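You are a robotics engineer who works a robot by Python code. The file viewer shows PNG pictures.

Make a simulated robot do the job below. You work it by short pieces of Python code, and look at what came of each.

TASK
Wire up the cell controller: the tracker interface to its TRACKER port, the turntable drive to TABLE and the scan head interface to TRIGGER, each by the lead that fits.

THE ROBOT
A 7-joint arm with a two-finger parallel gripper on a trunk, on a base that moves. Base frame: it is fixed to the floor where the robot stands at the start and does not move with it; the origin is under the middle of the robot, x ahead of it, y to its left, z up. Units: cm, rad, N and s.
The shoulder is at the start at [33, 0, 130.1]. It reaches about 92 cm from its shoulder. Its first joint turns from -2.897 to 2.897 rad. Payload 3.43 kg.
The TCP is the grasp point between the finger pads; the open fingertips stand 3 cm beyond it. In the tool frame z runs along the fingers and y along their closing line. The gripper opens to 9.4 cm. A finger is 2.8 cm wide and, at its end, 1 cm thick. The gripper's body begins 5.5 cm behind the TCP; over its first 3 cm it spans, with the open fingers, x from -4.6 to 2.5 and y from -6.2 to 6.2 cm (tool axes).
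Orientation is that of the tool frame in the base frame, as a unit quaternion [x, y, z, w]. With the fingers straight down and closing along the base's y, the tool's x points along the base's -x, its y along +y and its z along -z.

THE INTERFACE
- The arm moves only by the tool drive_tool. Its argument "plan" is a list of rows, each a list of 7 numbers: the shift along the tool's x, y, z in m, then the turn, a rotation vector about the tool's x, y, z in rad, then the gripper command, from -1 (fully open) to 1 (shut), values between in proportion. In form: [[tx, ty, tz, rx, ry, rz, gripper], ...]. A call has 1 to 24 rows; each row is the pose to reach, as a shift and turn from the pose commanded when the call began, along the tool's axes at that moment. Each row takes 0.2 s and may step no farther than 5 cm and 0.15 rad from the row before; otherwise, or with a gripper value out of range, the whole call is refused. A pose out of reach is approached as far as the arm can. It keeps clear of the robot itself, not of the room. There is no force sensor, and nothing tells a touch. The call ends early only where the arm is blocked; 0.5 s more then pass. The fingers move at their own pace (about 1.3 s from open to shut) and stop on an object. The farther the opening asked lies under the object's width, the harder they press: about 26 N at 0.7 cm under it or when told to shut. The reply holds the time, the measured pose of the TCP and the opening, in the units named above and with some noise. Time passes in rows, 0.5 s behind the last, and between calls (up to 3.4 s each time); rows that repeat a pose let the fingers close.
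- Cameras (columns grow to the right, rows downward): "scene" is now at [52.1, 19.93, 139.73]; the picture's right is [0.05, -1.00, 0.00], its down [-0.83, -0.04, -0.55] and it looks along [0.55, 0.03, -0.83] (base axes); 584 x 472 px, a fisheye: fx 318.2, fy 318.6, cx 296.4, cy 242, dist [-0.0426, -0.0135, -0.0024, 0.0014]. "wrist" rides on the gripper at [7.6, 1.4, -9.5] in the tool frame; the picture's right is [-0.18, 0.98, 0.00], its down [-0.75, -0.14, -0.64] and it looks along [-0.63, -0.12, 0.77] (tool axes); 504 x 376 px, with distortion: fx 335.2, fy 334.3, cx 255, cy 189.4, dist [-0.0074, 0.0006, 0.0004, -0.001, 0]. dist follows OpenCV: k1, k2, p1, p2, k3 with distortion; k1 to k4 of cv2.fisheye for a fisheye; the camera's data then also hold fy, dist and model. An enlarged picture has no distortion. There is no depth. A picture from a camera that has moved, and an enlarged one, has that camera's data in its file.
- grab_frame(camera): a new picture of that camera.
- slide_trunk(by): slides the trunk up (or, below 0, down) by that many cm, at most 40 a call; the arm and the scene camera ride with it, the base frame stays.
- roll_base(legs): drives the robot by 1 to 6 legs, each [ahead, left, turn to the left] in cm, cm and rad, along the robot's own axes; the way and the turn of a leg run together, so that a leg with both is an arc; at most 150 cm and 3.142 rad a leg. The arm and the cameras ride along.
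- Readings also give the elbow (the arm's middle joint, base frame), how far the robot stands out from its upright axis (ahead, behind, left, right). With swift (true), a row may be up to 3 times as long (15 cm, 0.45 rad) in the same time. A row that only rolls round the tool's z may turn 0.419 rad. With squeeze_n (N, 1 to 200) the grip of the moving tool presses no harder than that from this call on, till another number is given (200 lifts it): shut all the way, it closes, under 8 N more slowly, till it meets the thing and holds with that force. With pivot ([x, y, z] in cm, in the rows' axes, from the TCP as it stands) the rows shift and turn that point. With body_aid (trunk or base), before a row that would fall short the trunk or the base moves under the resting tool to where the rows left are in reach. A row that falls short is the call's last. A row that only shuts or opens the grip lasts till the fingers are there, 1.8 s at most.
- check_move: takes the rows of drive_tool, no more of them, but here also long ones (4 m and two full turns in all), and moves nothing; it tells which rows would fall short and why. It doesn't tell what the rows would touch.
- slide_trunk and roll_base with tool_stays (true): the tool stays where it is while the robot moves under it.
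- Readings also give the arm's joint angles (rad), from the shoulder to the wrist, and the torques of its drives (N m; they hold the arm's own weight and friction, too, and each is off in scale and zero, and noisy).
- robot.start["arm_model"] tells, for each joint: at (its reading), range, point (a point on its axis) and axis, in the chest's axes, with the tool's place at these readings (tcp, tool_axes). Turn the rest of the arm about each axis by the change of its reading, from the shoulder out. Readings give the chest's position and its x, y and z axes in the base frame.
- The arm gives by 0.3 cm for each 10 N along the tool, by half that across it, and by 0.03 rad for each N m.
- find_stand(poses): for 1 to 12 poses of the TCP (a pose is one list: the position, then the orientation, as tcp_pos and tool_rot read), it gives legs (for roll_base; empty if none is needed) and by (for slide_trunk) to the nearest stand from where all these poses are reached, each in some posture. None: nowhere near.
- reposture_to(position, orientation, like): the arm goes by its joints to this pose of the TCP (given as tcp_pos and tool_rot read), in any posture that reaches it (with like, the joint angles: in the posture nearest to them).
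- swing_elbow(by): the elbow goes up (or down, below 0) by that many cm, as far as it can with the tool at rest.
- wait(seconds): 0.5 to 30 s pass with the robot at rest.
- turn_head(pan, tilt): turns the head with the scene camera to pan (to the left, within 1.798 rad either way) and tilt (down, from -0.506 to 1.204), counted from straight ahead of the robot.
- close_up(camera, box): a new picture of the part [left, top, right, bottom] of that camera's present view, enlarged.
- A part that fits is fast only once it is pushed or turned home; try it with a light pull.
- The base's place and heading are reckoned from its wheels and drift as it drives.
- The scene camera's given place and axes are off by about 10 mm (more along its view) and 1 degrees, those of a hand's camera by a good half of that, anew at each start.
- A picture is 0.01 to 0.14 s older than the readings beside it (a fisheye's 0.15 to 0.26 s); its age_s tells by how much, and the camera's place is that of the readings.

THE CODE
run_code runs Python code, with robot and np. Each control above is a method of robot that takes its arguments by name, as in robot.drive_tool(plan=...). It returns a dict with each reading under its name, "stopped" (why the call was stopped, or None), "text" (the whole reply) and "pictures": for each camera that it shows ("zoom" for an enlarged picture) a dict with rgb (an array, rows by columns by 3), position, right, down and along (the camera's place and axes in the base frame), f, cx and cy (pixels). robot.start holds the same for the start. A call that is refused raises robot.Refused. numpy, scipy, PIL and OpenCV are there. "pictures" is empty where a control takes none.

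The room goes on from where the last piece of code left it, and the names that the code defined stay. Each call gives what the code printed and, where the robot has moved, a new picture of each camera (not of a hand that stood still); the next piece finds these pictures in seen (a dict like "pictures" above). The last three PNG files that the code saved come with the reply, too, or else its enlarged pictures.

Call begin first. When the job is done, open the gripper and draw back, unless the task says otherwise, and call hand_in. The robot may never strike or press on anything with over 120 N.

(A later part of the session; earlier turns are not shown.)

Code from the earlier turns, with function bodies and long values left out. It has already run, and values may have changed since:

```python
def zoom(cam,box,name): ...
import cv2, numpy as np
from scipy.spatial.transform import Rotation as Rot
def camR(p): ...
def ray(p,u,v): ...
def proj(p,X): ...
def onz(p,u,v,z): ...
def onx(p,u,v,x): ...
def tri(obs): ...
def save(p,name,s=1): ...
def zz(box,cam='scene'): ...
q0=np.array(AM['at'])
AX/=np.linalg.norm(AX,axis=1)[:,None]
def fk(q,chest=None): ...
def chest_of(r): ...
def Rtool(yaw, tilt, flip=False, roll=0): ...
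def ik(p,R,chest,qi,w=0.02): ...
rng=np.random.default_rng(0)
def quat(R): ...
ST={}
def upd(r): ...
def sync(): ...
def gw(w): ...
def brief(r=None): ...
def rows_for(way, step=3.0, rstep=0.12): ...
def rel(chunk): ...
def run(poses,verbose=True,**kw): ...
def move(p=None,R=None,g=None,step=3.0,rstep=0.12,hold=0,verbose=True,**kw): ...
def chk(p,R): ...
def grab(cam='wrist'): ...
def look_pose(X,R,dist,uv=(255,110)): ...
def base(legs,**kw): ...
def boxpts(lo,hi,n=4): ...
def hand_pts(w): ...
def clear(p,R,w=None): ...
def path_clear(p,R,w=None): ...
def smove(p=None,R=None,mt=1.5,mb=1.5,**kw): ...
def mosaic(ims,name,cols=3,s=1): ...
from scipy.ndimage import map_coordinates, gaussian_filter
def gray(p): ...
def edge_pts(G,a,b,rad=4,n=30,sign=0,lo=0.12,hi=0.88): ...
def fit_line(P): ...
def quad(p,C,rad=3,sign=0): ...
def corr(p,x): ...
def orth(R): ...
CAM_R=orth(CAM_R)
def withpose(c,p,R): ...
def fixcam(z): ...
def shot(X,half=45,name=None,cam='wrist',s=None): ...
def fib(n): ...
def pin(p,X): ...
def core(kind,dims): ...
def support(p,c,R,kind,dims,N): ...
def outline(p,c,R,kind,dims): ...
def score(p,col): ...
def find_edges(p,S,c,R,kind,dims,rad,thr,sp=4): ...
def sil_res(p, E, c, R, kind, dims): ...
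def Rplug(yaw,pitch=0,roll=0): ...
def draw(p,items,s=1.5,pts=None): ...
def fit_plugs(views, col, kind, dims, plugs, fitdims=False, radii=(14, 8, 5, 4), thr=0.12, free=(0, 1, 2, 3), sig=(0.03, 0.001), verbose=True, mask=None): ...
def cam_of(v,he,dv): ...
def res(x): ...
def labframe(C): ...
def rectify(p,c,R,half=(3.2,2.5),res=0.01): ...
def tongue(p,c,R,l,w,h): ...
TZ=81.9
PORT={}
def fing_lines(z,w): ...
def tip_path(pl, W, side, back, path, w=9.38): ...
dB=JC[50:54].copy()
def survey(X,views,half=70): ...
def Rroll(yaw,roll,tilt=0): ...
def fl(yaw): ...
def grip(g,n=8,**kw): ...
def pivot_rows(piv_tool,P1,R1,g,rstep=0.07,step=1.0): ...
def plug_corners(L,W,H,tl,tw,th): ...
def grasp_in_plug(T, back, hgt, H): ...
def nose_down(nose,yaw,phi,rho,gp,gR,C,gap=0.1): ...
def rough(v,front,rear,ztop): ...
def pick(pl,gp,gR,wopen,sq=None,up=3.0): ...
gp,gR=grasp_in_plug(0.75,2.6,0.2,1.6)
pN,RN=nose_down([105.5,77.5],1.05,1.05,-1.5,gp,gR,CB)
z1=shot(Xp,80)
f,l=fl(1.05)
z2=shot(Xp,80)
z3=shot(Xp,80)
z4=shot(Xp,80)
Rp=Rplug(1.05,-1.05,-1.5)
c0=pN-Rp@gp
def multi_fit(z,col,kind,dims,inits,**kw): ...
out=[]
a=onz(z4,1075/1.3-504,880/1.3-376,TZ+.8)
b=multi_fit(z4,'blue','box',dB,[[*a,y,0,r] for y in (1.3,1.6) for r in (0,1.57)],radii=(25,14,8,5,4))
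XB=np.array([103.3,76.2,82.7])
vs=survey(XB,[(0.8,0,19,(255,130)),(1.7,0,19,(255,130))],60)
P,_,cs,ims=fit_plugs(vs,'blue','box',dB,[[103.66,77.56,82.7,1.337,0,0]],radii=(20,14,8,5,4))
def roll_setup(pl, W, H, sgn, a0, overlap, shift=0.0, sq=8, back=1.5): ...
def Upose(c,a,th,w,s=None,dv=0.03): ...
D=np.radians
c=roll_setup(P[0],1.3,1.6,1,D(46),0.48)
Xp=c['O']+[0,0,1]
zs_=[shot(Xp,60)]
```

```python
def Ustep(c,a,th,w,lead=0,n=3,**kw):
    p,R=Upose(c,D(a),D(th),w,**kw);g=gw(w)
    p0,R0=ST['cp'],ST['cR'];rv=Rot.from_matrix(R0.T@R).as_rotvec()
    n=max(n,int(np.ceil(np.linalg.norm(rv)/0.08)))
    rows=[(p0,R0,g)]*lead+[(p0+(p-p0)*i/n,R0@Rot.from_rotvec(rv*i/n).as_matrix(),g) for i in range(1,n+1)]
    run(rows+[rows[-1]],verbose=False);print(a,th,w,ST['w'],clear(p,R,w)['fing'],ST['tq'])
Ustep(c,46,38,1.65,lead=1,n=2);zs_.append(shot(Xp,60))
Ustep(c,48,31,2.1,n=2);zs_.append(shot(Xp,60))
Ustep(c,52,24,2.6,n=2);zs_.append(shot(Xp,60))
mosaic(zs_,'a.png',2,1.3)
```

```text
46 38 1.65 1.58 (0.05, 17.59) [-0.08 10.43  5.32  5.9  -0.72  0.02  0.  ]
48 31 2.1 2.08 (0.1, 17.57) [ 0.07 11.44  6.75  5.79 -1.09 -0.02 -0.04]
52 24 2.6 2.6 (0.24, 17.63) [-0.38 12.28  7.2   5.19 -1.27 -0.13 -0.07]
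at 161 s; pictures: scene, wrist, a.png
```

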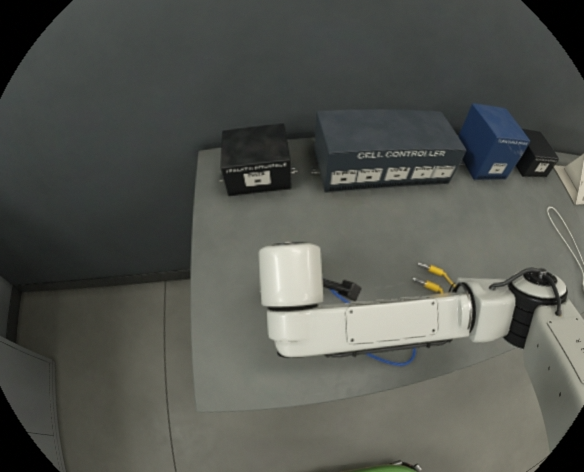

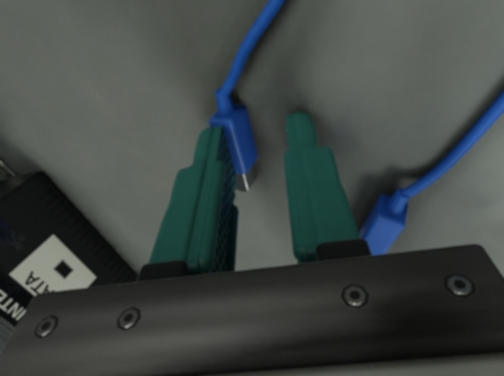

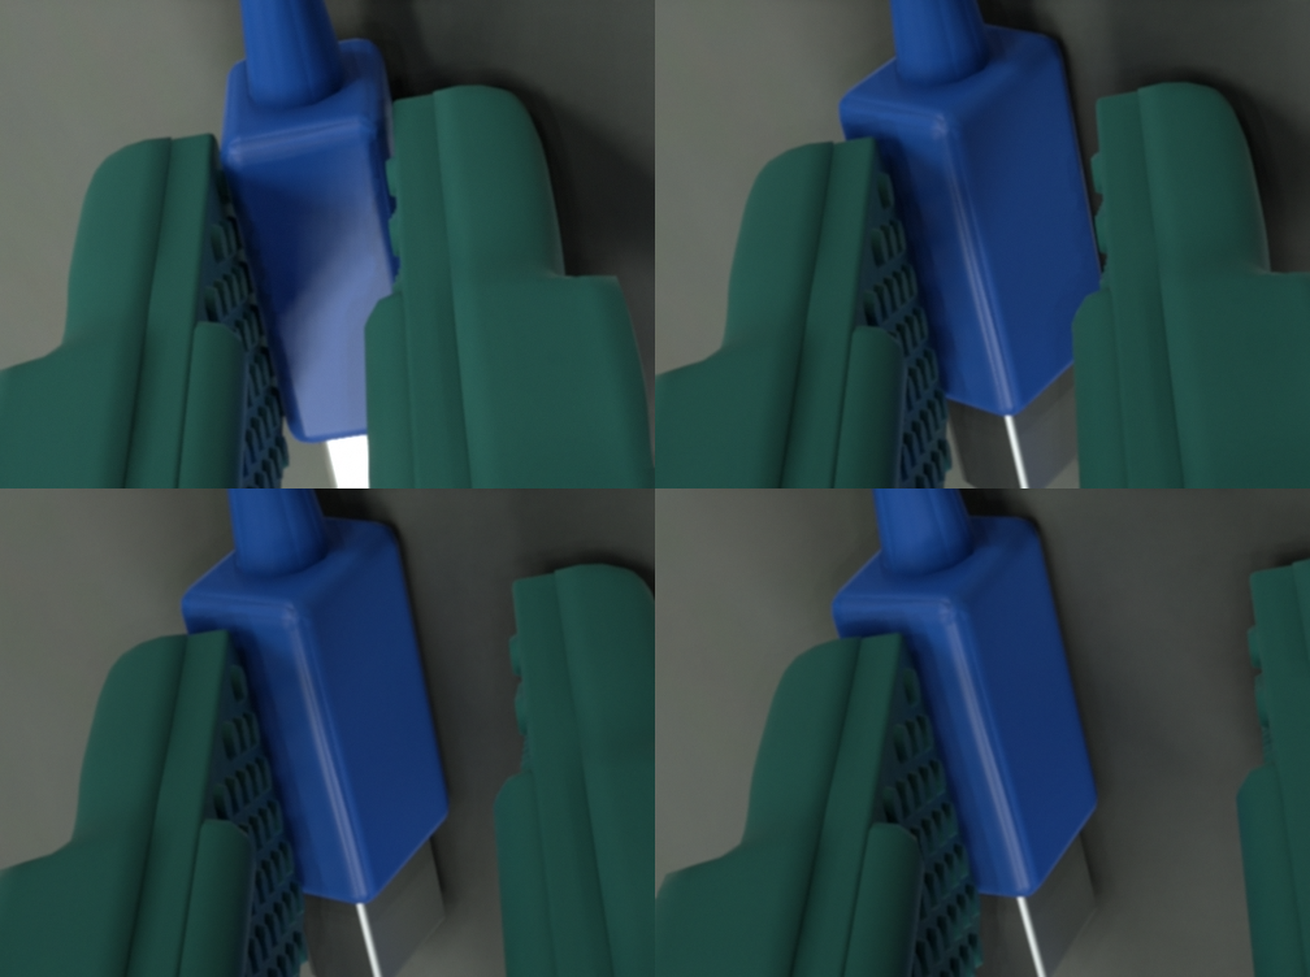

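```python
move(ST['cp']+[0,0,4],step=1.5,verbose=False)
smove([100,76,92],Rtool(1.0,0),g=gw(1.3),hold=2)
W=grab();W['cp']=np.zeros(3);W['cR']=np.eye(3);fixcam(W)
za=zz([420,200,504,300],'wrist');zb=zz([0,260,84,360],'wrist')
for z in (za,zb): z['cp']=np.zeros(3);z['cR']=np.eye(3);fixcam(z)
ims=[draw(z,[pin(z,np.array([[2.5,-4.85,-5.5],[2.5,4.85,-5.5],[2.5,4.85,-7],[2.5,-4.85,-7]]))[0]]) for z in (za,zb)]
mosaic(ims,'a.png',2)
def arm_low(q,ch):
    p,R,Pj=fk(q,ch)
    wc=Pj[5];d=Pj[4];
    # end of the forearm's axis
    Rr=np.eye(3)
    for i in range(5): Rr=Rr@Rot.from_rotvec(AX[i]*(q[i]-q0[i])).as_matrix()
    a5=ch[1]@Rr@AX[4];e=d+a5*((wc-d)@a5)
    return dict(wc=wc.round(1),fe=e.round(1),elbow=Pj[3].round(1))
def ins_pose(port,yaw,depth,gp,gR,pitch=0.035,roll=0.075,side=1,tl=1.3,dz=0,dy=0):
    # plug frame (as picked on edge) rolled so that the hand lies on the right (side=1); the tip is 'depth' past the face
    Rp=Rplug(yaw,-pitch,side*(np.pi/2-roll));f,l=fl(yaw)
    tip=np.array(port)+depth*f+dy*l+[0,0,dz];c=tip-Rp@[tl,0,0]
    return c+Rp@gp,Rp@gR
gp,gR=grasp_in_plug(0.55,2.9,0.2,1.6)
for nm in ('DATA','TRACKER'):
    p,R=ins_pose(PORT[nm],0.021,1.3,gp,gR);print(nm,p,R[:,2],clear(p,R,1.3))
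    seen_=[]
    for i in range(12):
        q,e=ik(p,R,chest_of(ST['r']),ST['q']+(rng.normal(0,.6,7) if i else 0))
        if e<.05: print('  ',q,arm_low(q,chest_of(ST['r'])))
```

```text
t 164.6 p [99.96, 76.04, 92.03] cmd [100.  76.  92.] dR [-0.003 -0.004  0.002] w 1.76 q [0.639, 0.927, -1.651, 2.009, 0.944, -1.77, 0.319] stop None
DATA [119.721  80.817  86.775] [ 0.502  0.861 -0.082] {'fing': (2.55, 0.3), 'body': (0.02, 2.22), 'cam': (5.02, 11.87)}
   [ 0.356  0.545 -0.735  1.081  1.873 -0.776 -0.015] {'wc': array([109.4,  63.2,  88.5]), 'fe': array([109.7,  63.6,  94.9]), 'elbow': array([ 77.9,  56.3, 100.5])}
   [ 0.469  0.649 -1.035  1.048  2.155 -0.673 -0.117] {'wc': array([109.4,  63.2,  88.5]), 'fe': array([110.3,  63.3,  94.9]), 'elbow': array([ 79.5,  53.5, 102.3])}
   [ 0.415  0.586 -0.871  1.071  1.983 -0.729 -0.049] {'wc': array([109.4,  63.2,  88.5]), 'fe': array([109.9,  63.5,  94.9]), 'elbow': array([ 78.5,  55.1, 101.2])}
   [ 0.339  0.536 -0.697  1.083  1.846 -0.789 -0.008] {'wc': array([109.4,  63.2,  88.5]), 'fe': array([109.7,  63.6,  94.9]), 'elbow': array([ 77.8,  56.7, 100.3])}
   [ 0.386  0.563 -0.8    1.077  1.923 -0.753 -0.029] {'wc': array([109.4,  63.2,  88.5]), 'fe': array([109.8,  63.6,  94.9]), 'elbow': array([ 78.2,  55.7, 100.8])}
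   [ 0.396  0.571 -0.824  1.075  1.943 -0.745 -0.036] {'wc': array([109.4,  63.2,  88.5]), 'fe': array([109.8,  63.5,  94.9]), 'elbow': array([ 78.3,  55.5, 100.9])}
   [ 0.349  0.541 -0.719  1.082  1.861 -0.782 -0.012] {'wc': array([109.4,  63.2,  88.5]), 'fe': array([109.7,  63.6,  94.9]), 'elbow': array([ 77.8,  56.5, 100.4])}
   [ 0.232  0.495 -0.488  1.091  1.716 -0.858  0.017] {'wc': array([109.4,  63.2,  88.5]), 'fe': array([109.6,  63.7,  94.9]), 'elbow': array([77.2, 58.5, 99.7])}
   [ 0.371  0.554 -0.768  1.079  1.898 -0.765 -0.022] {'wc': array([109.4,  63.2,  88.5]), 'fe': array([109.8,  63.6,  94.9]), 'elbow': array([ 78. ,  56. , 100.6])}
   [ 0.356  0.545 -0.733  1.081  1.872 -0.777 -0.015] {'wc': array([109.4,  63.2,  88.5]), 'fe': array([109.7,  63.6,  94.9]), 'elbow': array([ 77.9,  56.3, 100.5])}
   [ 0.434  1.068 -2.22   1.062  1.09   0.704  1.74 ] {'wc': array([109.4,  63.2,  88.5]), 'fe': array([103.9,  66.3,  87.3]), 'elbow': array([ 86.4,  50.9, 110.9])}
   [ 0.21   0.49  -0.449  1.092  1.695 -0.87   0.019] {'wc': array([109.4,  63.2,  88.5]), 'fe': array([109.5,  63.7,  94.9]), 'elbow': array([77.1, 58.8, 99.6])}
TRACKER [118.519  55.74   86.74 ] [ 0.502  0.861 -0.082] {'fing': (2.52, 0.21), 'body': (-0.01, 2.17), 'cam': (4.98, 13.07)}
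   [ 0.628  0.714 -0.576  0.726  1.914 -1.296 -0.196] {'wc': array([108.2,  38.1,  88.4]), 'fe': array([109.5,  37.9,  94.8]), 'elbow': array([ 79.4,  47.5, 104.8])}
   [ 0.69   0.773 -0.819  0.69   2.125 -1.236 -0.248] {'wc': array([108.2,  38.1,  88.4]), 'fe': array([109.8,  37.8,  94.7]), 'elbow': array([ 79.8,  45.9, 106. ])}
   [ 0.554  0.68  -0.359  0.743  1.75  -1.355 -0.171] {'wc': array([108.2,  38.1,  88.4]), 'fe': array([109.4,  38. ,  94.8]), 'elbow': array([ 79.5,  48.9, 104.1])}
   [ 0.651  0.731 -0.654  0.717  1.978 -1.275 -0.21 ] {'wc': array([108.2,  38.1,  88.4]), 'fe': array([109.6,  37.9,  94.7]), 'elbow': array([ 79.5,  46.9, 105.1])}
   [ 0.512  0.67  -0.249  0.747  1.673 -1.386 -0.165] {'wc': array([108.2,  38.1,  88.4]), 'fe': array([109.4,  38. ,  94.8]), 'elbow': array([ 79.7,  49.6, 103.9])}
   [ 0.578  0.689 -0.426  0.739  1.799 -1.337 -0.177] {'wc': array([108.2,  38.1,  88.4]), 'fe': array([109.4,  38. ,  94.8]), 'elbow': array([ 79.5,  48.5, 104.3])}
   [ 0.662  0.979 -1.44   0.448  2.842 -1.216 -0.485] {'wc': array([108.2,  38.1,  88.4]), 'fe': array([111. ,  37. ,  94.1]), 'elbow': array([ 83.4,  45.3, 110.4])}
   [ 0.691  0.775 -0.825  0.689  2.131 -1.234 -0.249] {'wc': array([108.2,  38.1,  88.4]), 'fe': array([109.8,  37.8,  94.7]), 'elbow': array([ 79.8,  45.9, 106. ])}
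   [-2.744 -0.996 -2.546  0.061  0.963 -1.462 -0.528] {'wc': array([108.2,  38.1,  88.4]), 'fe': array([111.2,  36.9,  94. ]), 'elbow': array([ 86.1,  46.7, 113.2])}
   [ 0.703  0.919 -1.256  0.547  2.607 -1.19  -0.409] {'wc': array([108.2,  38.1,  88.4]), 'fe': array([110.6,  37.2,  94.4]), 'elbow': array([ 82. ,  44.7, 109.2])}
at 165 s; pictures: scene, wrist, a.png
```

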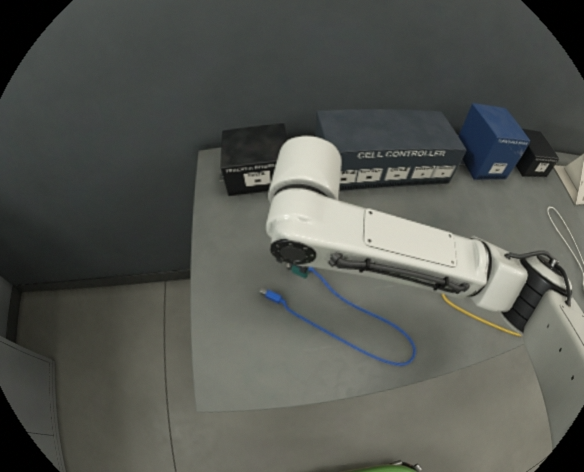

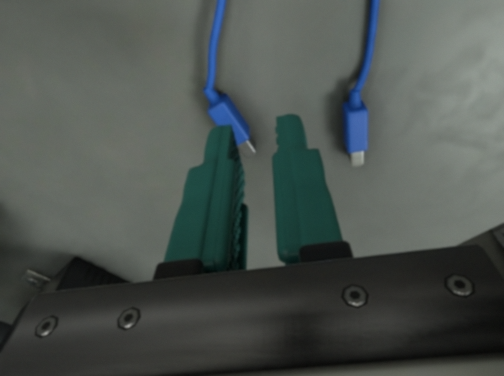

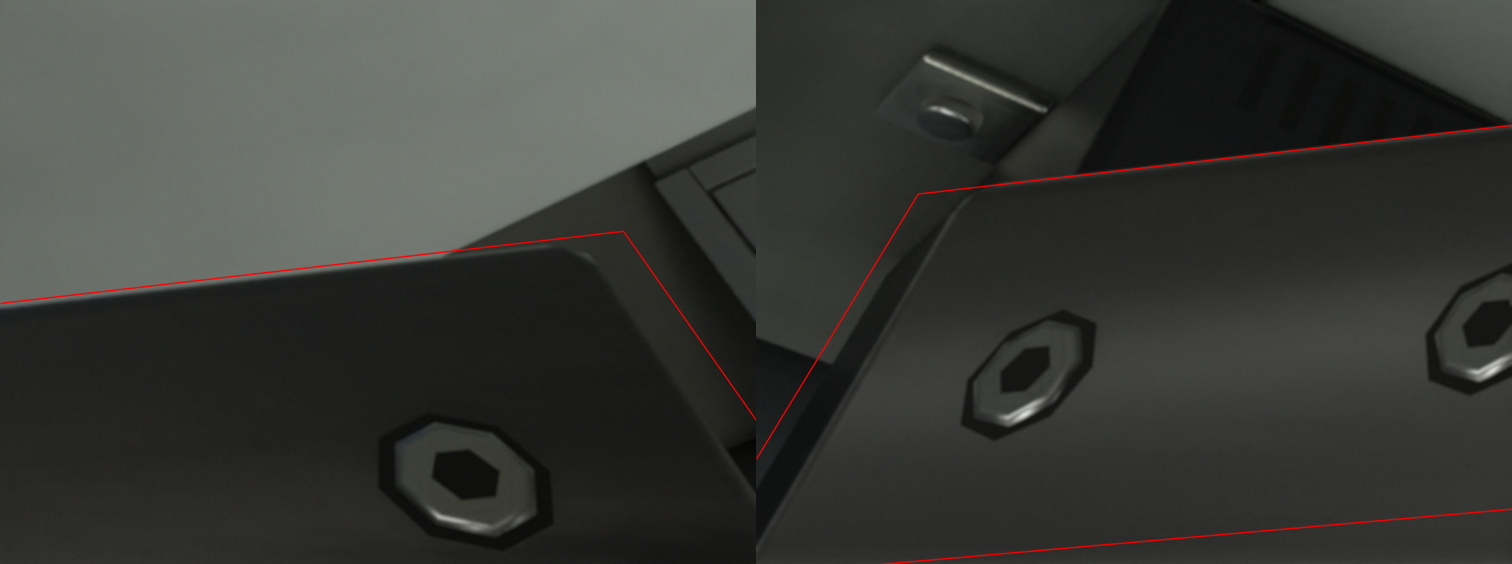

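```python
def hand_pts(w):
    h=w/2;hb=max(4.72,h+1.55)
    return {'fing':np.vstack([boxpts([-1.4,h,-5.5],[1.4,h+1.0,3]),boxpts([-1.4,-h-1.0,-5.5],[1.4,-h,3]),boxpts([-1.5,h,-5.5],[1.5,h+1.6,1.0]),boxpts([-1.5,-h-1.6,-5.5],[1.5,-h,1.0])]),
       'body':np.vstack([boxpts([-2.5,-hb,-11],[2.5,hb,-5.5]),boxpts([-4.6,-3,-14],[0,3,-6.5])]),
       'wrist':np.vstack([boxpts([-4,-4,-16],[4,4,-11.5]),boxpts([-4.5,-4.5,-27],[4.5,4.5,-16])]),
       'cam':np.array([7.6,1.4,-9.5])+boxpts([-1.8,-1.8,-3],[1.8,1.8,0.3])@CAM_R.T}
move(g=-1,hold=6,verbose=False)
XB=np.array([100,79.5,82.7])
vs=survey(XB,[(0.6,0,20,(255,130)),(1.4,0,20,(255,130))],100)
mosaic(vs,'b.png',2,1.5)
P,_,cs,ims=fit_plugs(vs,'blue','box',dB,[[97.96,83.25,82.7,1.0,0,0]],radii=(20,14,8,5,4))
mosaic(ims,'a.png',2)
```

```text
plugs [[98.023 83.297 82.664  1.007  0.     0.   ]] dims [3.018 1.325 1.606 0.225] med 0.28 n 173 view shifts [[-0.01, 0.01, 0.01], [0.02, -0.01, -0.0]]
at 170 s; pictures: scene, wrist, b.png, a.png
```

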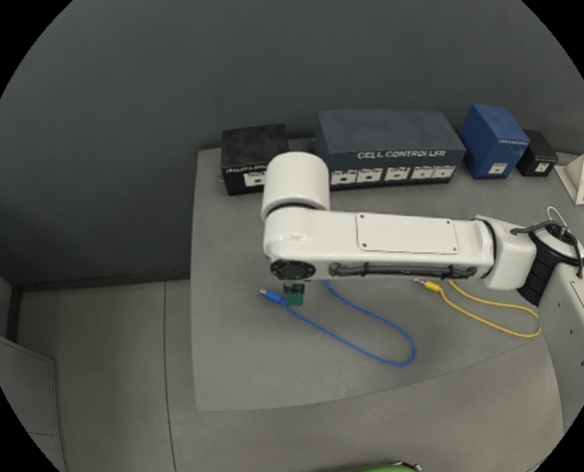

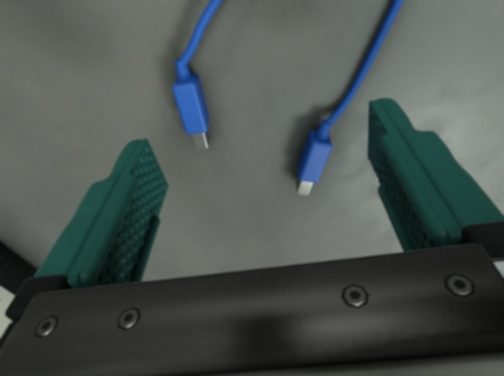

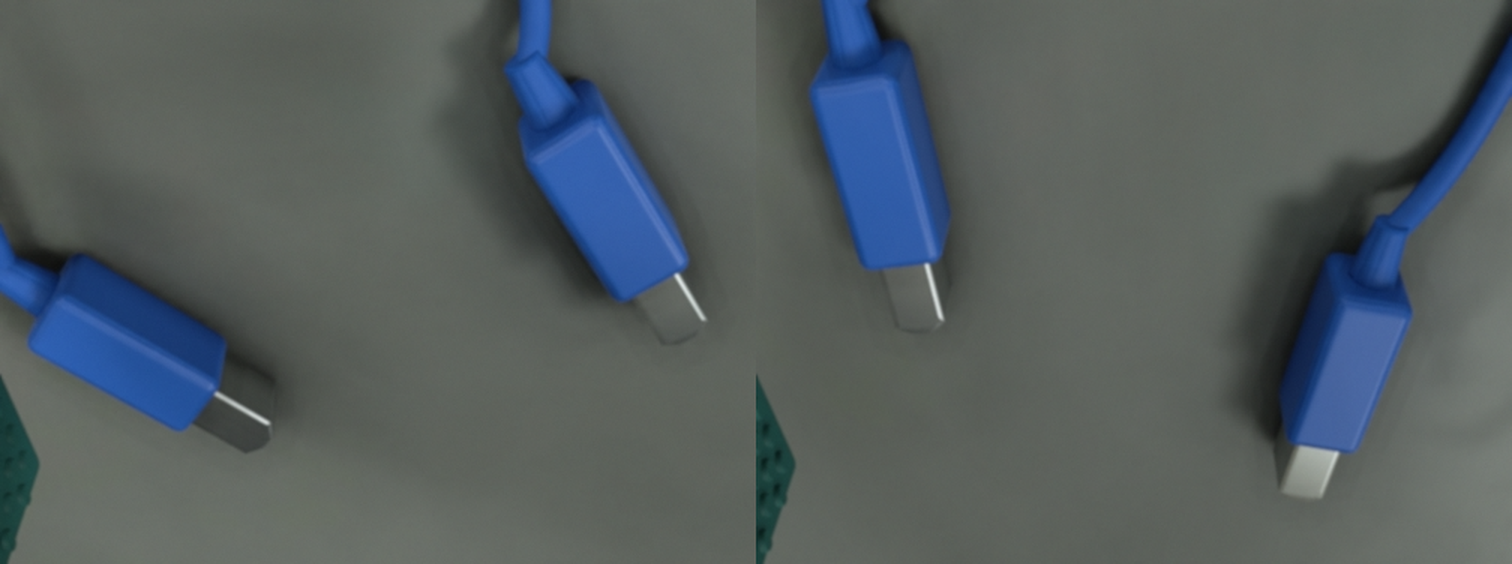

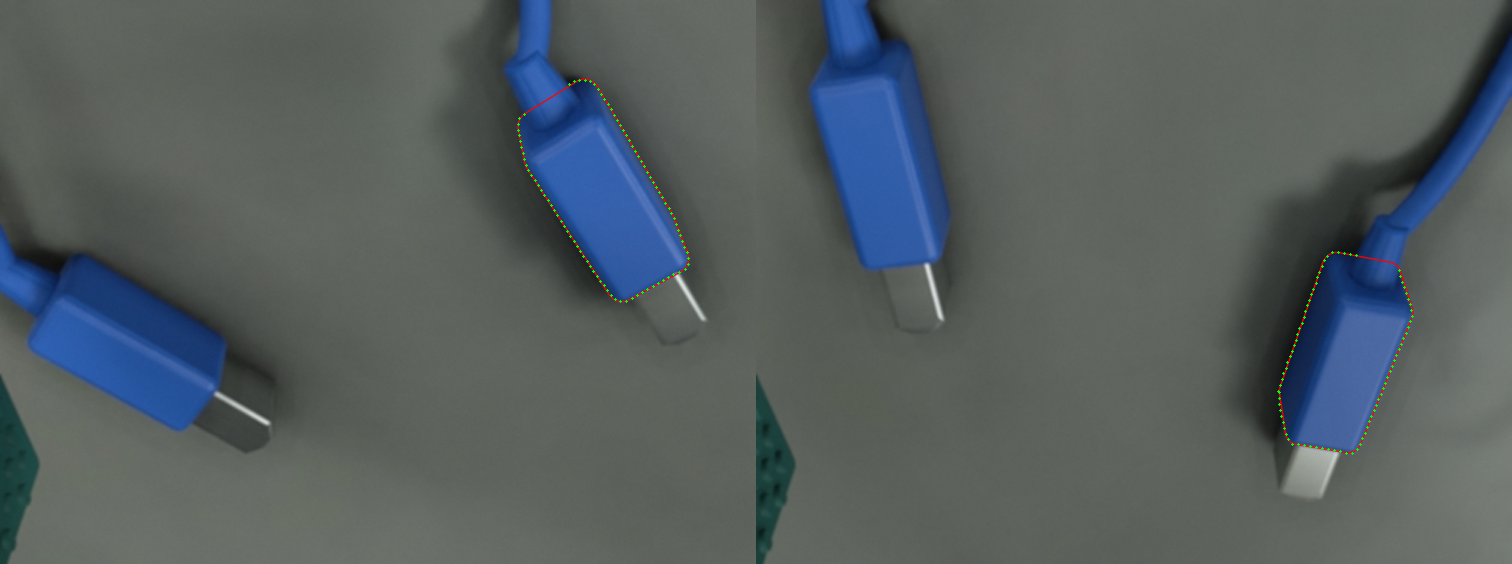

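```python
def to_tool(c,R): return ST['cR'].T@(np.array(c)-ST['cp']),ST['cR'].T@R
def eul(R):
    y,p,r=Rot.from_matrix(R).as_euler('ZYX');return [y,-p,r]
def pick2(pl,gp,gR,wopen,col,kind,dims,sq=200,up=3.0):
    Rp=Rplug(pl[3]);p=np.array(pl[:3])+Rp@gp;R=Rp@gR
    smove(p+[0,0,up],R,g=gw(wopen),hold=4,verbose=False)
    move(p+[0,0,0.6],R,step=1,verbose=False);move(p,R,step=.3,hold=2);print(ST['tq'])
    z0=shot(np.array(pl[:3])-1.3*Rp[:,0],50)
    P0,_,_,im0=fit_plugs([z0],col,kind,dims,[pl],free=(0,1,2,3),radii=(14,8,5,4))
    return z0,P0[0],im0[0]
gp,gR=grasp_in_plug(0.55,2.9,0.22,1.6)
pl=P[0].copy();pl[2]=TZ+0.8
z0,P0,im0=pick2(pl,gp,gR,3.4,'blue','box',dB)
save(im0,'a.png')
```

```text
t 175.1 p [96.1, 80.48, 85.36] cmd [96.27 80.53 85.41] dR [ 0.003 -0.001 -0.003] w 3.4 q [1.04, 0.71, -2.066, 2.096, 0.496, -1.141, 0.229] stop None
[-0.18  7.51  5.64  6.87 -1.08  0.65  0.01]
plugs [[98.029 83.287 82.712  0.998  0.     0.   ]] dims [3.018 1.325 1.606 0.225] med 0.51 n 180 view shifts [[0.0, 0.0, 0.0]]
at 175 s; pictures: scene, wrist, a.png
```

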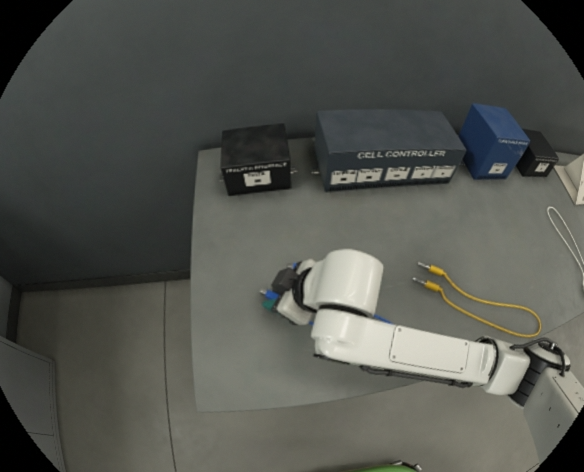

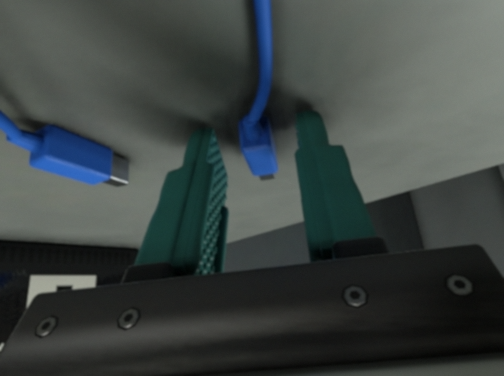

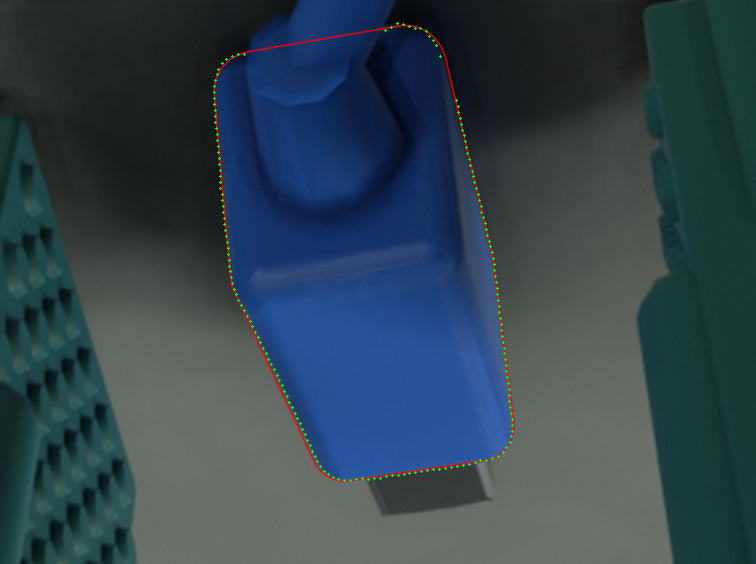

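```python
def inhand(col,kind,dims,hc,hR,free=(0,1,2,3,4),half=50,mask=None):
    # fit in a frame where the plug's nominal pose is the identity
    z=shot(ST['cp']+ST['cR']@(hc-1.3*hR[:,0]),half)
    z['cp']=-hR.T@hc;z['cR']=hR.T;fixcam(z)
    P0,_,_,im=fit_plugs([z],col,kind,dims,[[0,0,0,0,0,0]],free=free,radii=(10,6,4),mask=mask)
    return P0[0],im[0],z
hc,hR=to_tool(P0[:3],Rplug(P0[3]));print(hc,hR)
hc[1]=0;hR=gR.T
grip(1,8,squeeze_n=200)
d1,im1,_=inhand('blue','box',dB,hc,hR,free=(0,1,2))
move(ST['cp']+[0,0,6],step=1)
d2,im2,_=inhand('blue','box',dB,hc,hR,free=(0,1,2))
mosaic([im1,im2],'a.png',2)
```

```text
[-1.378 -0.011  4.008] [[-0.852 -0.008 -0.523]
 [-0.009  1.     0.   ]
 [ 0.523  0.005 -0.853]]
t 177.4 p [96.11, 80.49, 85.32] cmd [96.27 80.53 85.41] dR [ 0.002  0.001 -0.002] w 1.21 q [1.04, 0.71, -2.066, 2.094, 0.496, -1.141, 0.229] stop None
plugs [[0.002 0.025 0.041 0.    0.    0.   ]] dims [3.018 1.325 1.606 0.225] med 0.63 n 81 view shifts [[0.0, 0.0, 0.0]]
t 179.1 p [96.2, 80.54, 91.29] cmd [96.27 80.53 91.41] dR [ 0.003 -0.001 -0.003] w 1.21 q [0.997, 0.759, -1.963, 2.232, 0.564, -1.278, 0.281] stop None
plugs [[-0.005  0.037  0.045  0.     0.     0.   ]] dims [3.018 1.325 1.606 0.225] med 0.58 n 77 view shifts [[0.0, 0.0, 0.0]]
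at 179 s; pictures: scene, wrist, a.png
```

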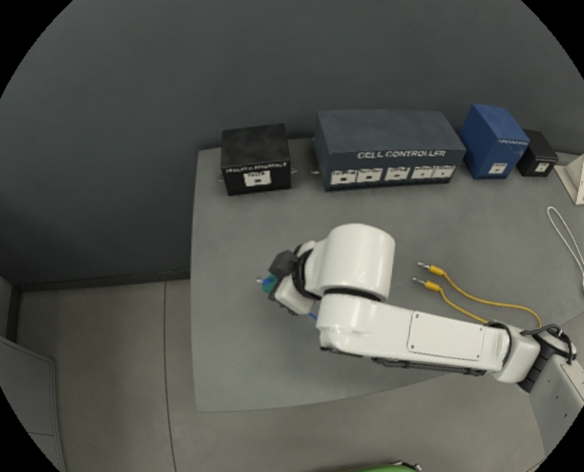

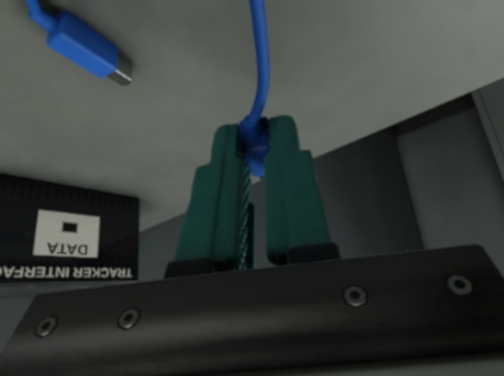

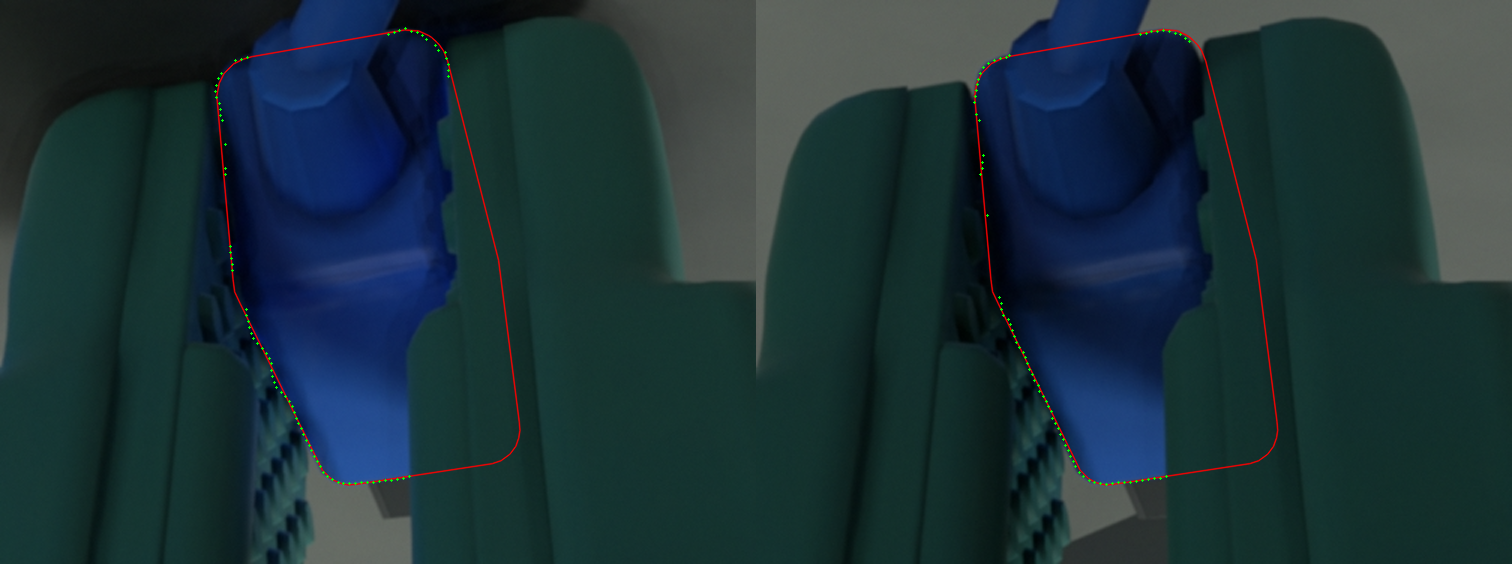

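```python
hc=hc+hR@d2[:3]; gp,gR=-hR.T@hc,hR.T
p,R=ins_pose(PORT['DATA'],0.021,-4,gp,gR,pitch=0.03,roll=0.06)
print(clear(p,R),ik(p+[0,0,5],R,chest_of(ST['r']),ST['q']))
smove([105,81,94],Rtool(0.3,0.55),step=1.5,rstep=0.08)
chk(p+[0,0,5],R)
smove(p+[0,0,6],R,step=1.5,rstep=0.08)
print(arm_low(ST['q'],chest_of(ST['r'])))
z=shot(ST['cp']-ST['cR'][:,2]*10,80,'a.png','scene')
```

```text
{'fing': (2.5, 5.61), 'body': (0.42, 6.28), 'wrist': (1.33, 9.29), 'cam': (4.78, 17.18)} (array([ 0.749,  0.446, -1.162,  1.536,  1.681, -0.653,  0.319]), np.float64(6.972285374494725e-05))
t 181.4 p [105.06, 80.85, 94.0] cmd [105.  81.  94.] dR [0.004 0.001 0.004] w 1.21 q [0.648, 0.634, -1.611, 2.028, 0.25, -1.553, 0.85] stop None
every row is in reach
t 185.8 p [114.39, 80.81, 92.75] cmd [114.43  80.74  92.67] dR [ 0.001  0.    -0.003] w 1.21 q [0.74, 0.426, -1.133, 1.571, 1.623, -0.668, 0.372] stop None
{'wc': array([104. ,  63.3,  93.9]), 'fe': array([102.2,  64.8, 100. ]), 'elbow': array([71.4, 52.8, 97.6])}
at 186 s; pictures: scene, wrist, a.png
```

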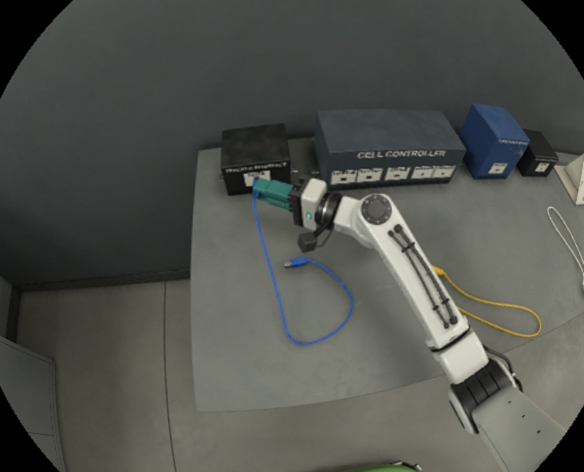

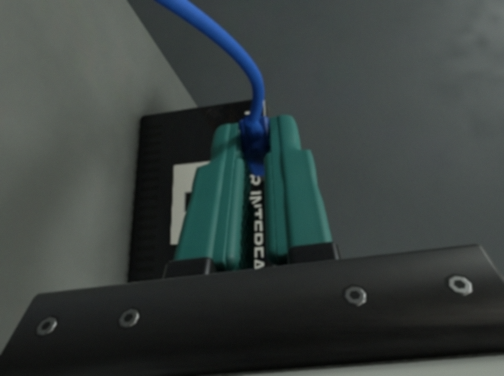

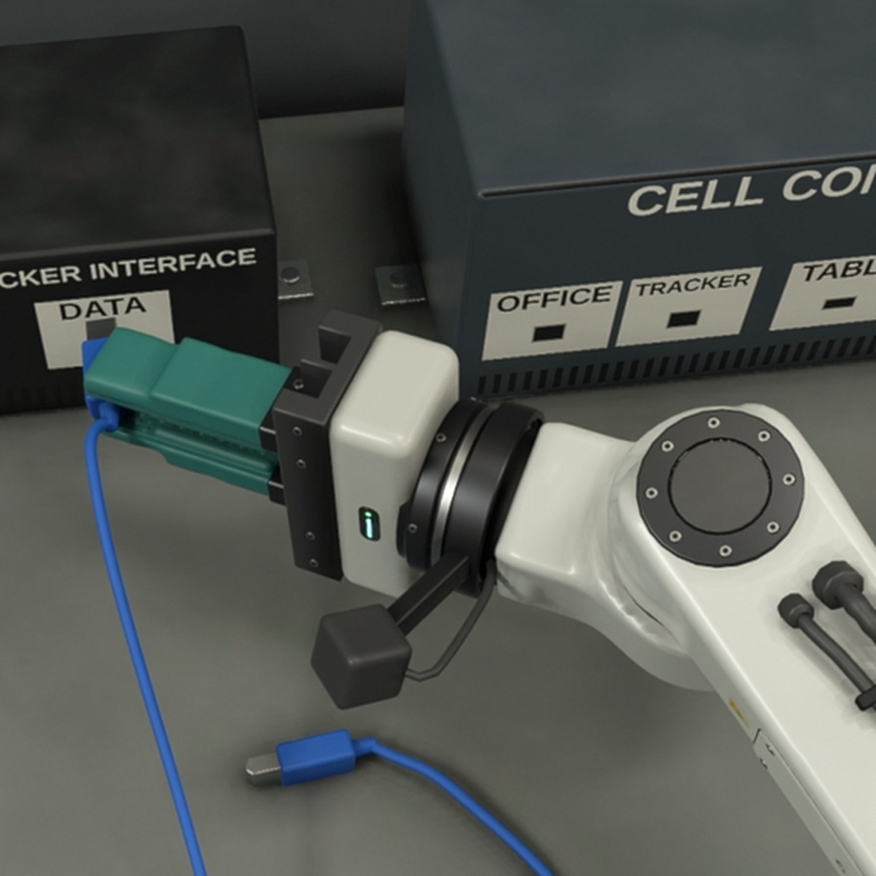

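```python
def wrist_circles(z,ds,rad):
    a=arm_low(ST['q'],chest_of(ST['r']));p_,R_,Pj=fk(ST['q'],chest_of(ST['r']));wc=Pj[5]
    Rr=np.eye(3)
    for i in range(5): Rr=Rr@Rot.from_rotvec(AX[i]*(ST['q'][i]-q0[i])).as_matrix()
    ax=chest_of(ST['r'])[1]@Rr@AX[5];ax*=np.sign(ax@(a['fe']-wc));e1=np.cross(ax,[1,0,0]);e1/=np.linalg.norm(e1);e2=np.cross(ax,e1)
    t=np.linspace(0,2*np.pi,60);print(ax)
    return [pin(z,wc+d*ax+r*(np.cos(t)[:,None]*e1+np.sin(t)[:,None]*e2))[0] for d,r in zip(ds,rad)]
z=shot(np.array([104,63.3,96]),45,None,'scene')
save(draw(z,wrist_circles(z,[9,-2.5,-4],[2.7,3.6,3.6]),1.7),'a.png')
import os;print(sorted(os.listdir('.'))[:12],len(os.listdir('.')))
```

```text
[-0.285  0.237  0.929]
['.link', '.mark', '.new', '.shown', 'a.png', 'b.png', 'c.png', 'now.json', 'pics', 'printed.txt'] 10
at 186 s; pictures: a.png
```

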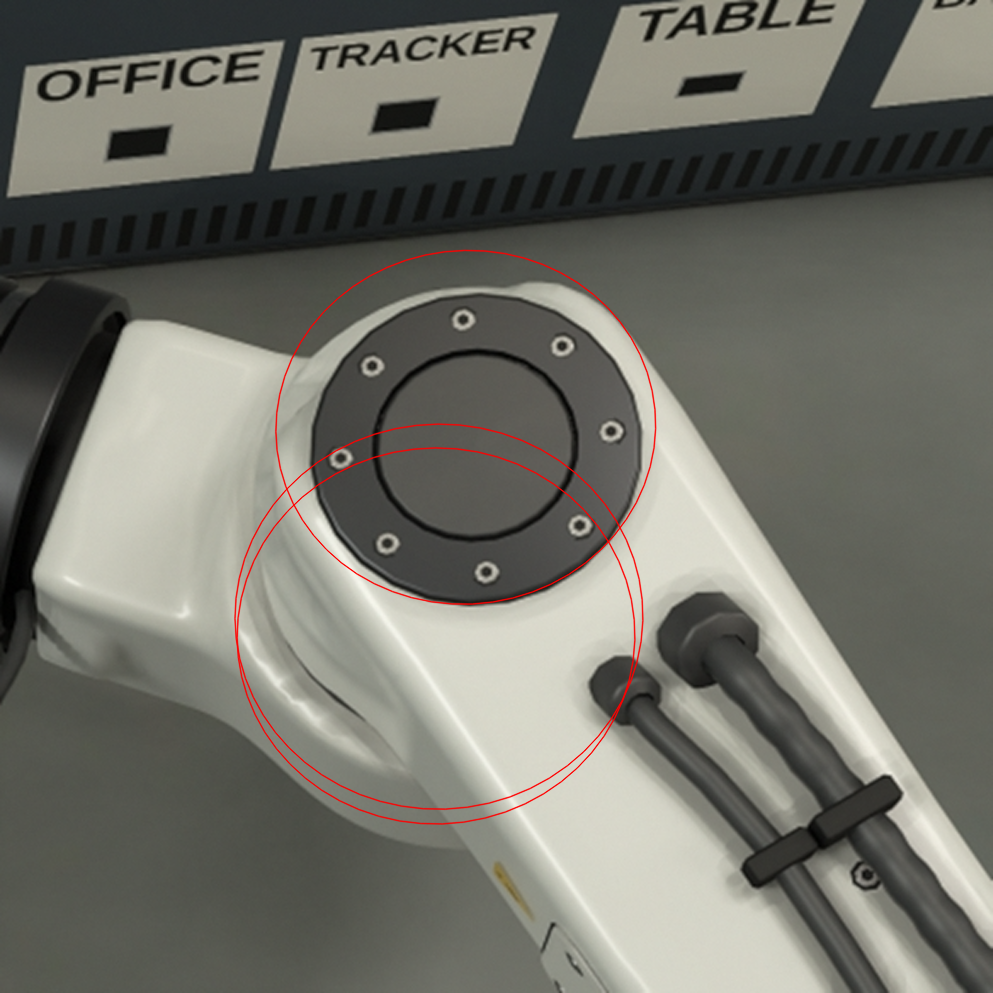

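```python
Sc=grab('scene');ch=chest_of(ST['r']);print(ch[0],Sc['position'])
qq=np.array([0.511,1.283,-1.918,2.07,1.152,-1.421,0.628]);p_,R_,Pj=fk(qq,ch);dz=92-p_[2];print(p_)
Rr=np.eye(3)
for i in range(5): Rr=Rr@Rot.from_rotvec(AX[i]*(qq[i]-q0[i])).as_matrix()
ax=ch[1]@Rr@AX[5];ax*=-np.sign(ax[0]);e1=np.cross(ax,[0,0,1]);e1/=np.linalg.norm(e1);e2=np.cross(ax,e1);t=np.linspace(0,2*np.pi,60)
for d,r in [(9,2.3),(3.5,3.5),(-2,3.6),(-3,3.6),(-4,3.6),(-5,3.6)]:
    uv=proj(Sc,Pj[5]+d*ax+r*(np.cos(t)[:,None]*e1+np.sin(t)[:,None]*e2));print(d,r,uv.min(0).round(),uv.max(0).round())
```

```text
[ 56.85  61.81 130.72] [ 75.62  80.23 139.84]
[96.999 79.996 91.97 ]
9 2.3 [265. 259.] [313. 281.]
3.5 3.5 [247. 202.] [314. 241.]
-2 3.6 [242. 160.] [305. 202.]
-3 3.6 [241. 154.] [303. 196.]
-4 3.6 [241. 147.] [302. 190.]
-5 3.6 [240. 142.] [300. 184.]
at 186 s; pictures: none, as the robot has not moved
```

```python
YAW=0.021
def ipose(nm,depth,dy=0,dz=0,pitch=0.03,roll=0.06,tl=1.3): return ins_pose(PORT[nm],YAW,depth,gp,gR,pitch=pitch,roll=roll,dz=dz,dy=dy,tl=tl)
p,R=ipose('DATA',-2.5,dy=-3.2,dz=2.0);smove(p,R,step=1.0,mt=1);print(ST['tq'],arm_low(ST['q'],chest_of(ST['r'])))
p,R=ipose('DATA',-2.5,dy=-3.2,dz=0.3);smove(p,R,step=.4,mt=0.2,hold=2);print(ST['tq'],clear(p,R))
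def labelpts(nm):
    f,l=fl(YAW);c=PORT[nm]+[0,0,0.71];return np.array([c+a*l+[0,0,b] for a,b in ((-2.82,-2.12),(2.82,-2.12),(2.82,2.12),(-2.82,2.12))])
def portpts(nm,w=1.28,h=0.88):
    f,l=fl(YAW);c=PORT[nm];return np.array([c+a*l*w/2+[0,0,b*h/2] for a,b in ((-1,-1),(1,-1),(1,1),(-1,1))])
z=shot(PORT['DATA'],70);save(draw(z,[pin(z,labelpts('DATA'))[0],pin(z,portpts('DATA'))[0]],2),'a.png')
zs=shot(PORT['DATA']-[2,1.5,0],40,'b.png','scene')
```

```text
t 187.5 p [115.88, 77.5, 88.66] cmd [115.99  77.57  88.67] dR [ 0.001  0.    -0.003] w 1.21 q [0.675, 0.463, -1.014, 1.361, 1.815, -0.756, 0.131] stop None
[-0.48 14.13  3.73  8.15  0.66  0.26  0.04] {'wc': array([105.6,  60. ,  90. ]), 'fe': array([105.1,  60.8,  96.4]), 'elbow': array([73. , 52.6, 98.4])}
t 189.0 p [115.98, 77.52, 86.87] cmd [115.99  77.57  86.97] dR [ 0.001  0.    -0.003] w 1.21 q [0.635, 0.463, -0.974, 1.29, 1.864, -0.771, 0.052] stop None
[ 0.22 14.75  3.57  8.47  0.64  0.09  0.09] {'fing': (2.8, 4.04), 'body': (0.72, 4.72), 'wrist': (1.63, 7.72), 'cam': (5.08, 15.61)}
at 189 s; pictures: scene, wrist, a.png, b.png
```

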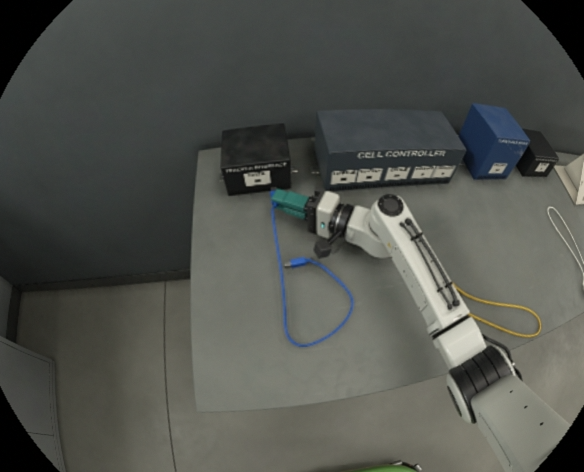

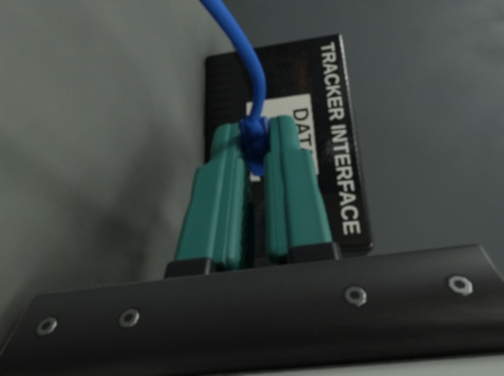

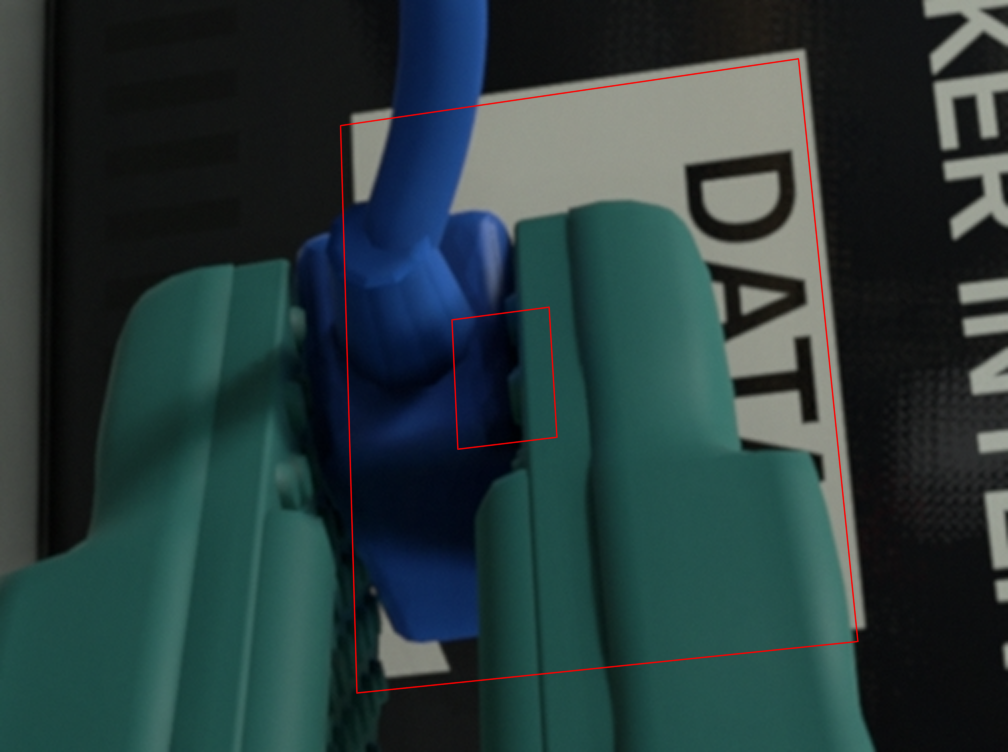

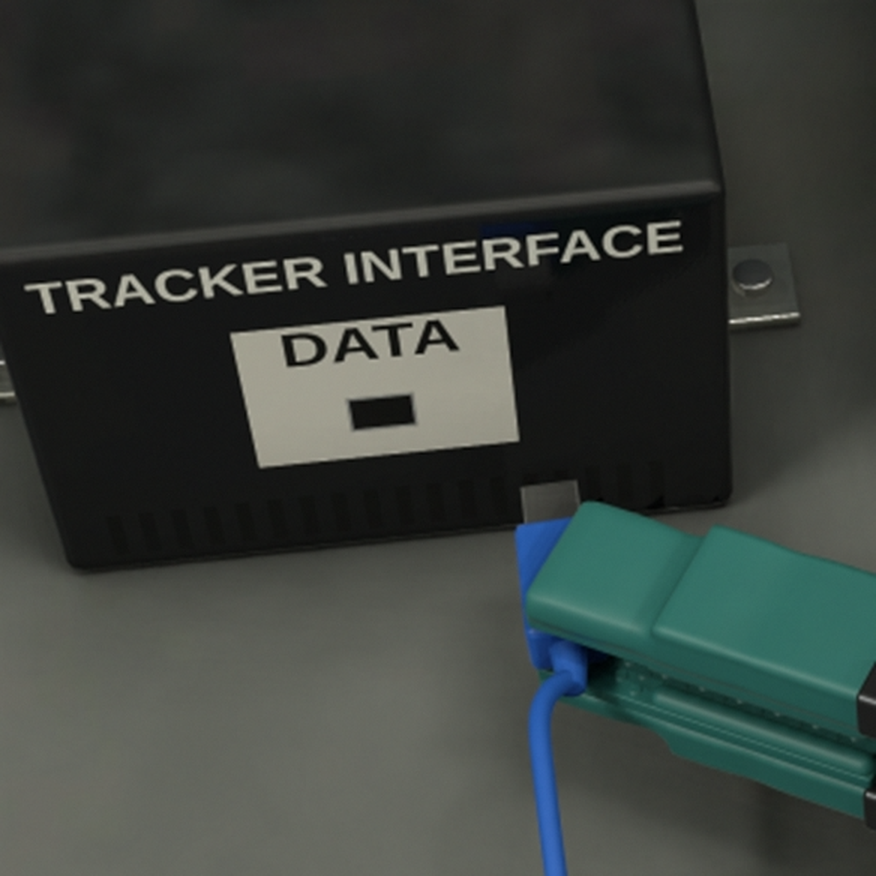

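```python
def hand_mask(z,w):
    M=np.zeros(z['rgb'].shape[:2],np.uint8);h=w/2
    for lo,hi in (([-1.5,h-.4,-5],[1.5,h+1.1,3.1]),([-1.5,-h-1.1,-5],[1.5,-h+.4,3.1]),([-1.6,h-.4,-5],[1.6,h+1.75,1.2]),([-1.6,-h-1.75,-5],[1.6,-h+.4,1.2]),([-2.6,-4.9,-7.5],[2.6,4.9,-5.3]),([-1.7,-h-2,-6],[1.7,h+2,-4.2])):
        uv,_=pin(z,boxpts(lo,hi,2)@z['cR'].T+z['cp']);cv2.fillConvexPoly(M,cv2.convexHull(np.clip(uv,-5000,5000).astype(np.int32)),255)
    if ST.get('held') is not None:
        uv,_=pin(z,ST['held']@z['cR'].T+z['cp']);cv2.fillConvexPoly(M,cv2.convexHull(uv.astype(np.int32)),255)
    I=z['rgb'].astype(float);sat=(I.max(2)-I.min(2))
    M[(sat>35)]=255
    return cv2.dilate(M,np.ones((7,7),np.uint8))
def face(z,nm,half=(8,5.5),res=0.02,masked=True):
    R=Rplug(YAW);c=PORT[nm]+[0,0,1.5]
    im,ys,zs=rectify(z,c,R,half,res)
    zm=dict(z);zm['rgb']=255-hand_mask(z,ST['w']) if masked else np.full(z['rgb'].shape[:2],255,np.uint8)
    m,_,_=rectify(zm,c,R,half,res);m=cv2.erode((m>250).astype(np.uint8),np.ones((5,5),np.uint8))
    return im.mean(2),m>0
def synth_label(half=(8,5.5),res=0.02,pw=1.28,ph=0.88):
    ys=np.arange(half[0],-half[0],-res);zs=np.arange(half[1],-half[1],-res)+1.5;Y,Z=np.meshgrid(ys,zs)
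    sd=np.maximum(np.abs(Y)-2.815,np.abs(Z-0.71)-2.115)
    return np.clip(0.5-sd/0.05,0,1),np.abs(sd)<0.2
def reg(A,mA,B,mB,res=0.02,rng_=25,hp=True):
    # shift (dy,dz) in cm of picture A's content against template B
    def prep(X,m):
        X=gaussian_filter(X,1.0)
        if hp: X=X-gaussian_filter(X*m,8)/(gaussian_filter(m*1.,8)+1e-6)
        return (X*m).astype(np.float32)
    a=prep(A,mA);b=prep(B,mB);ma=mA.astype(np.float32);mb=mB.astype(np.float32);k=rng_
    cc=lambda x,y:cv2.matchTemplate(np.pad(x,k),y,cv2.TM_CCORR).astype(float)
    n=cc(ma,mb)+1e-6;sa=cc(a,mb);sb=cc(ma,b)
    C=(cc(a,b)-sa*sb/n)/np.sqrt(np.maximum((cc(a*a,mb)-sa**2/n)*(cc(ma,b*b)-sb**2/n),1e-6))
    C[n<0.5*n[k,k]]=-1
    i,j=np.unravel_index(np.argmax(C[1:-1,1:-1]),C[1:-1,1:-1].shape);i+=1;j+=1
    f=lambda a,b,c:0.5*(a-c)/(a-2*b+c-1e-12)
    return np.array([-(j-k+f(*C[i,j-1:j+2]))*res,-(i-k+f(*C[i-1:i+2,j]))*res]),round(C[i,j],3)
ST['held']=plug_corners(3.0+1.0,1.4,1.7,1.4,0.9,1.3)@hR.T+hc
zt=shot(PORT['DATA']+[0,0,1.5],130)
A,mA=face(zt,'DATA');B,mB=synth_label()
d,cq=reg(A,mA,B,mB,hp=False);print('label shift',d,cq)
f,l=fl(YAW);PORT['DATA']=PORT['DATA']+d[0]*l+[0,0,d[1]]
TPL={'DATA':face(zt,'DATA')}
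def track(nm,show=None):
    z=shot(PORT[nm]+[0,0,1.5],130);A,mA=face(z,nm);d,cq=reg(A,mA,*TPL[nm]);print('face shift (left,up)',d,cq,mA.sum())
    if show: mosaic([np.dstack([(X*(0.4+0.6*m)).astype(np.uint8)]*3) for X,m in ((A,mA),TPL[nm])],show,2,.8)
    return d,z
p,R=ipose('DATA',-1.2,dz=0.0);smove(p+[0,0,.3],R,step=.8,mt=0.2,mb=.5,verbose=False);move(p,R,step=.15,hold=2);print(ST['tq'])
d,z=track('DATA','a.png')
zs=shot(PORT['DATA']-[1,0,0],25,'b.png','scene')
```

```text
label shift [0.128 0.075] 0.992
t 191.4 p [117.22, 81.0, 86.79] cmd [117.22  80.92  86.75] dR [ 0.001  0.    -0.003] w 1.21 q [0.518, 0.511, -0.956, 1.21, 1.934, -0.7, 0.005] stop None
[ 0.09 15.84  3.76  8.33  0.59  0.05  0.08]
face shift (left,up) [ 0.009 -0.055] 0.962 129593
at 191 s; pictures: scene, wrist, a.png, b.png
```

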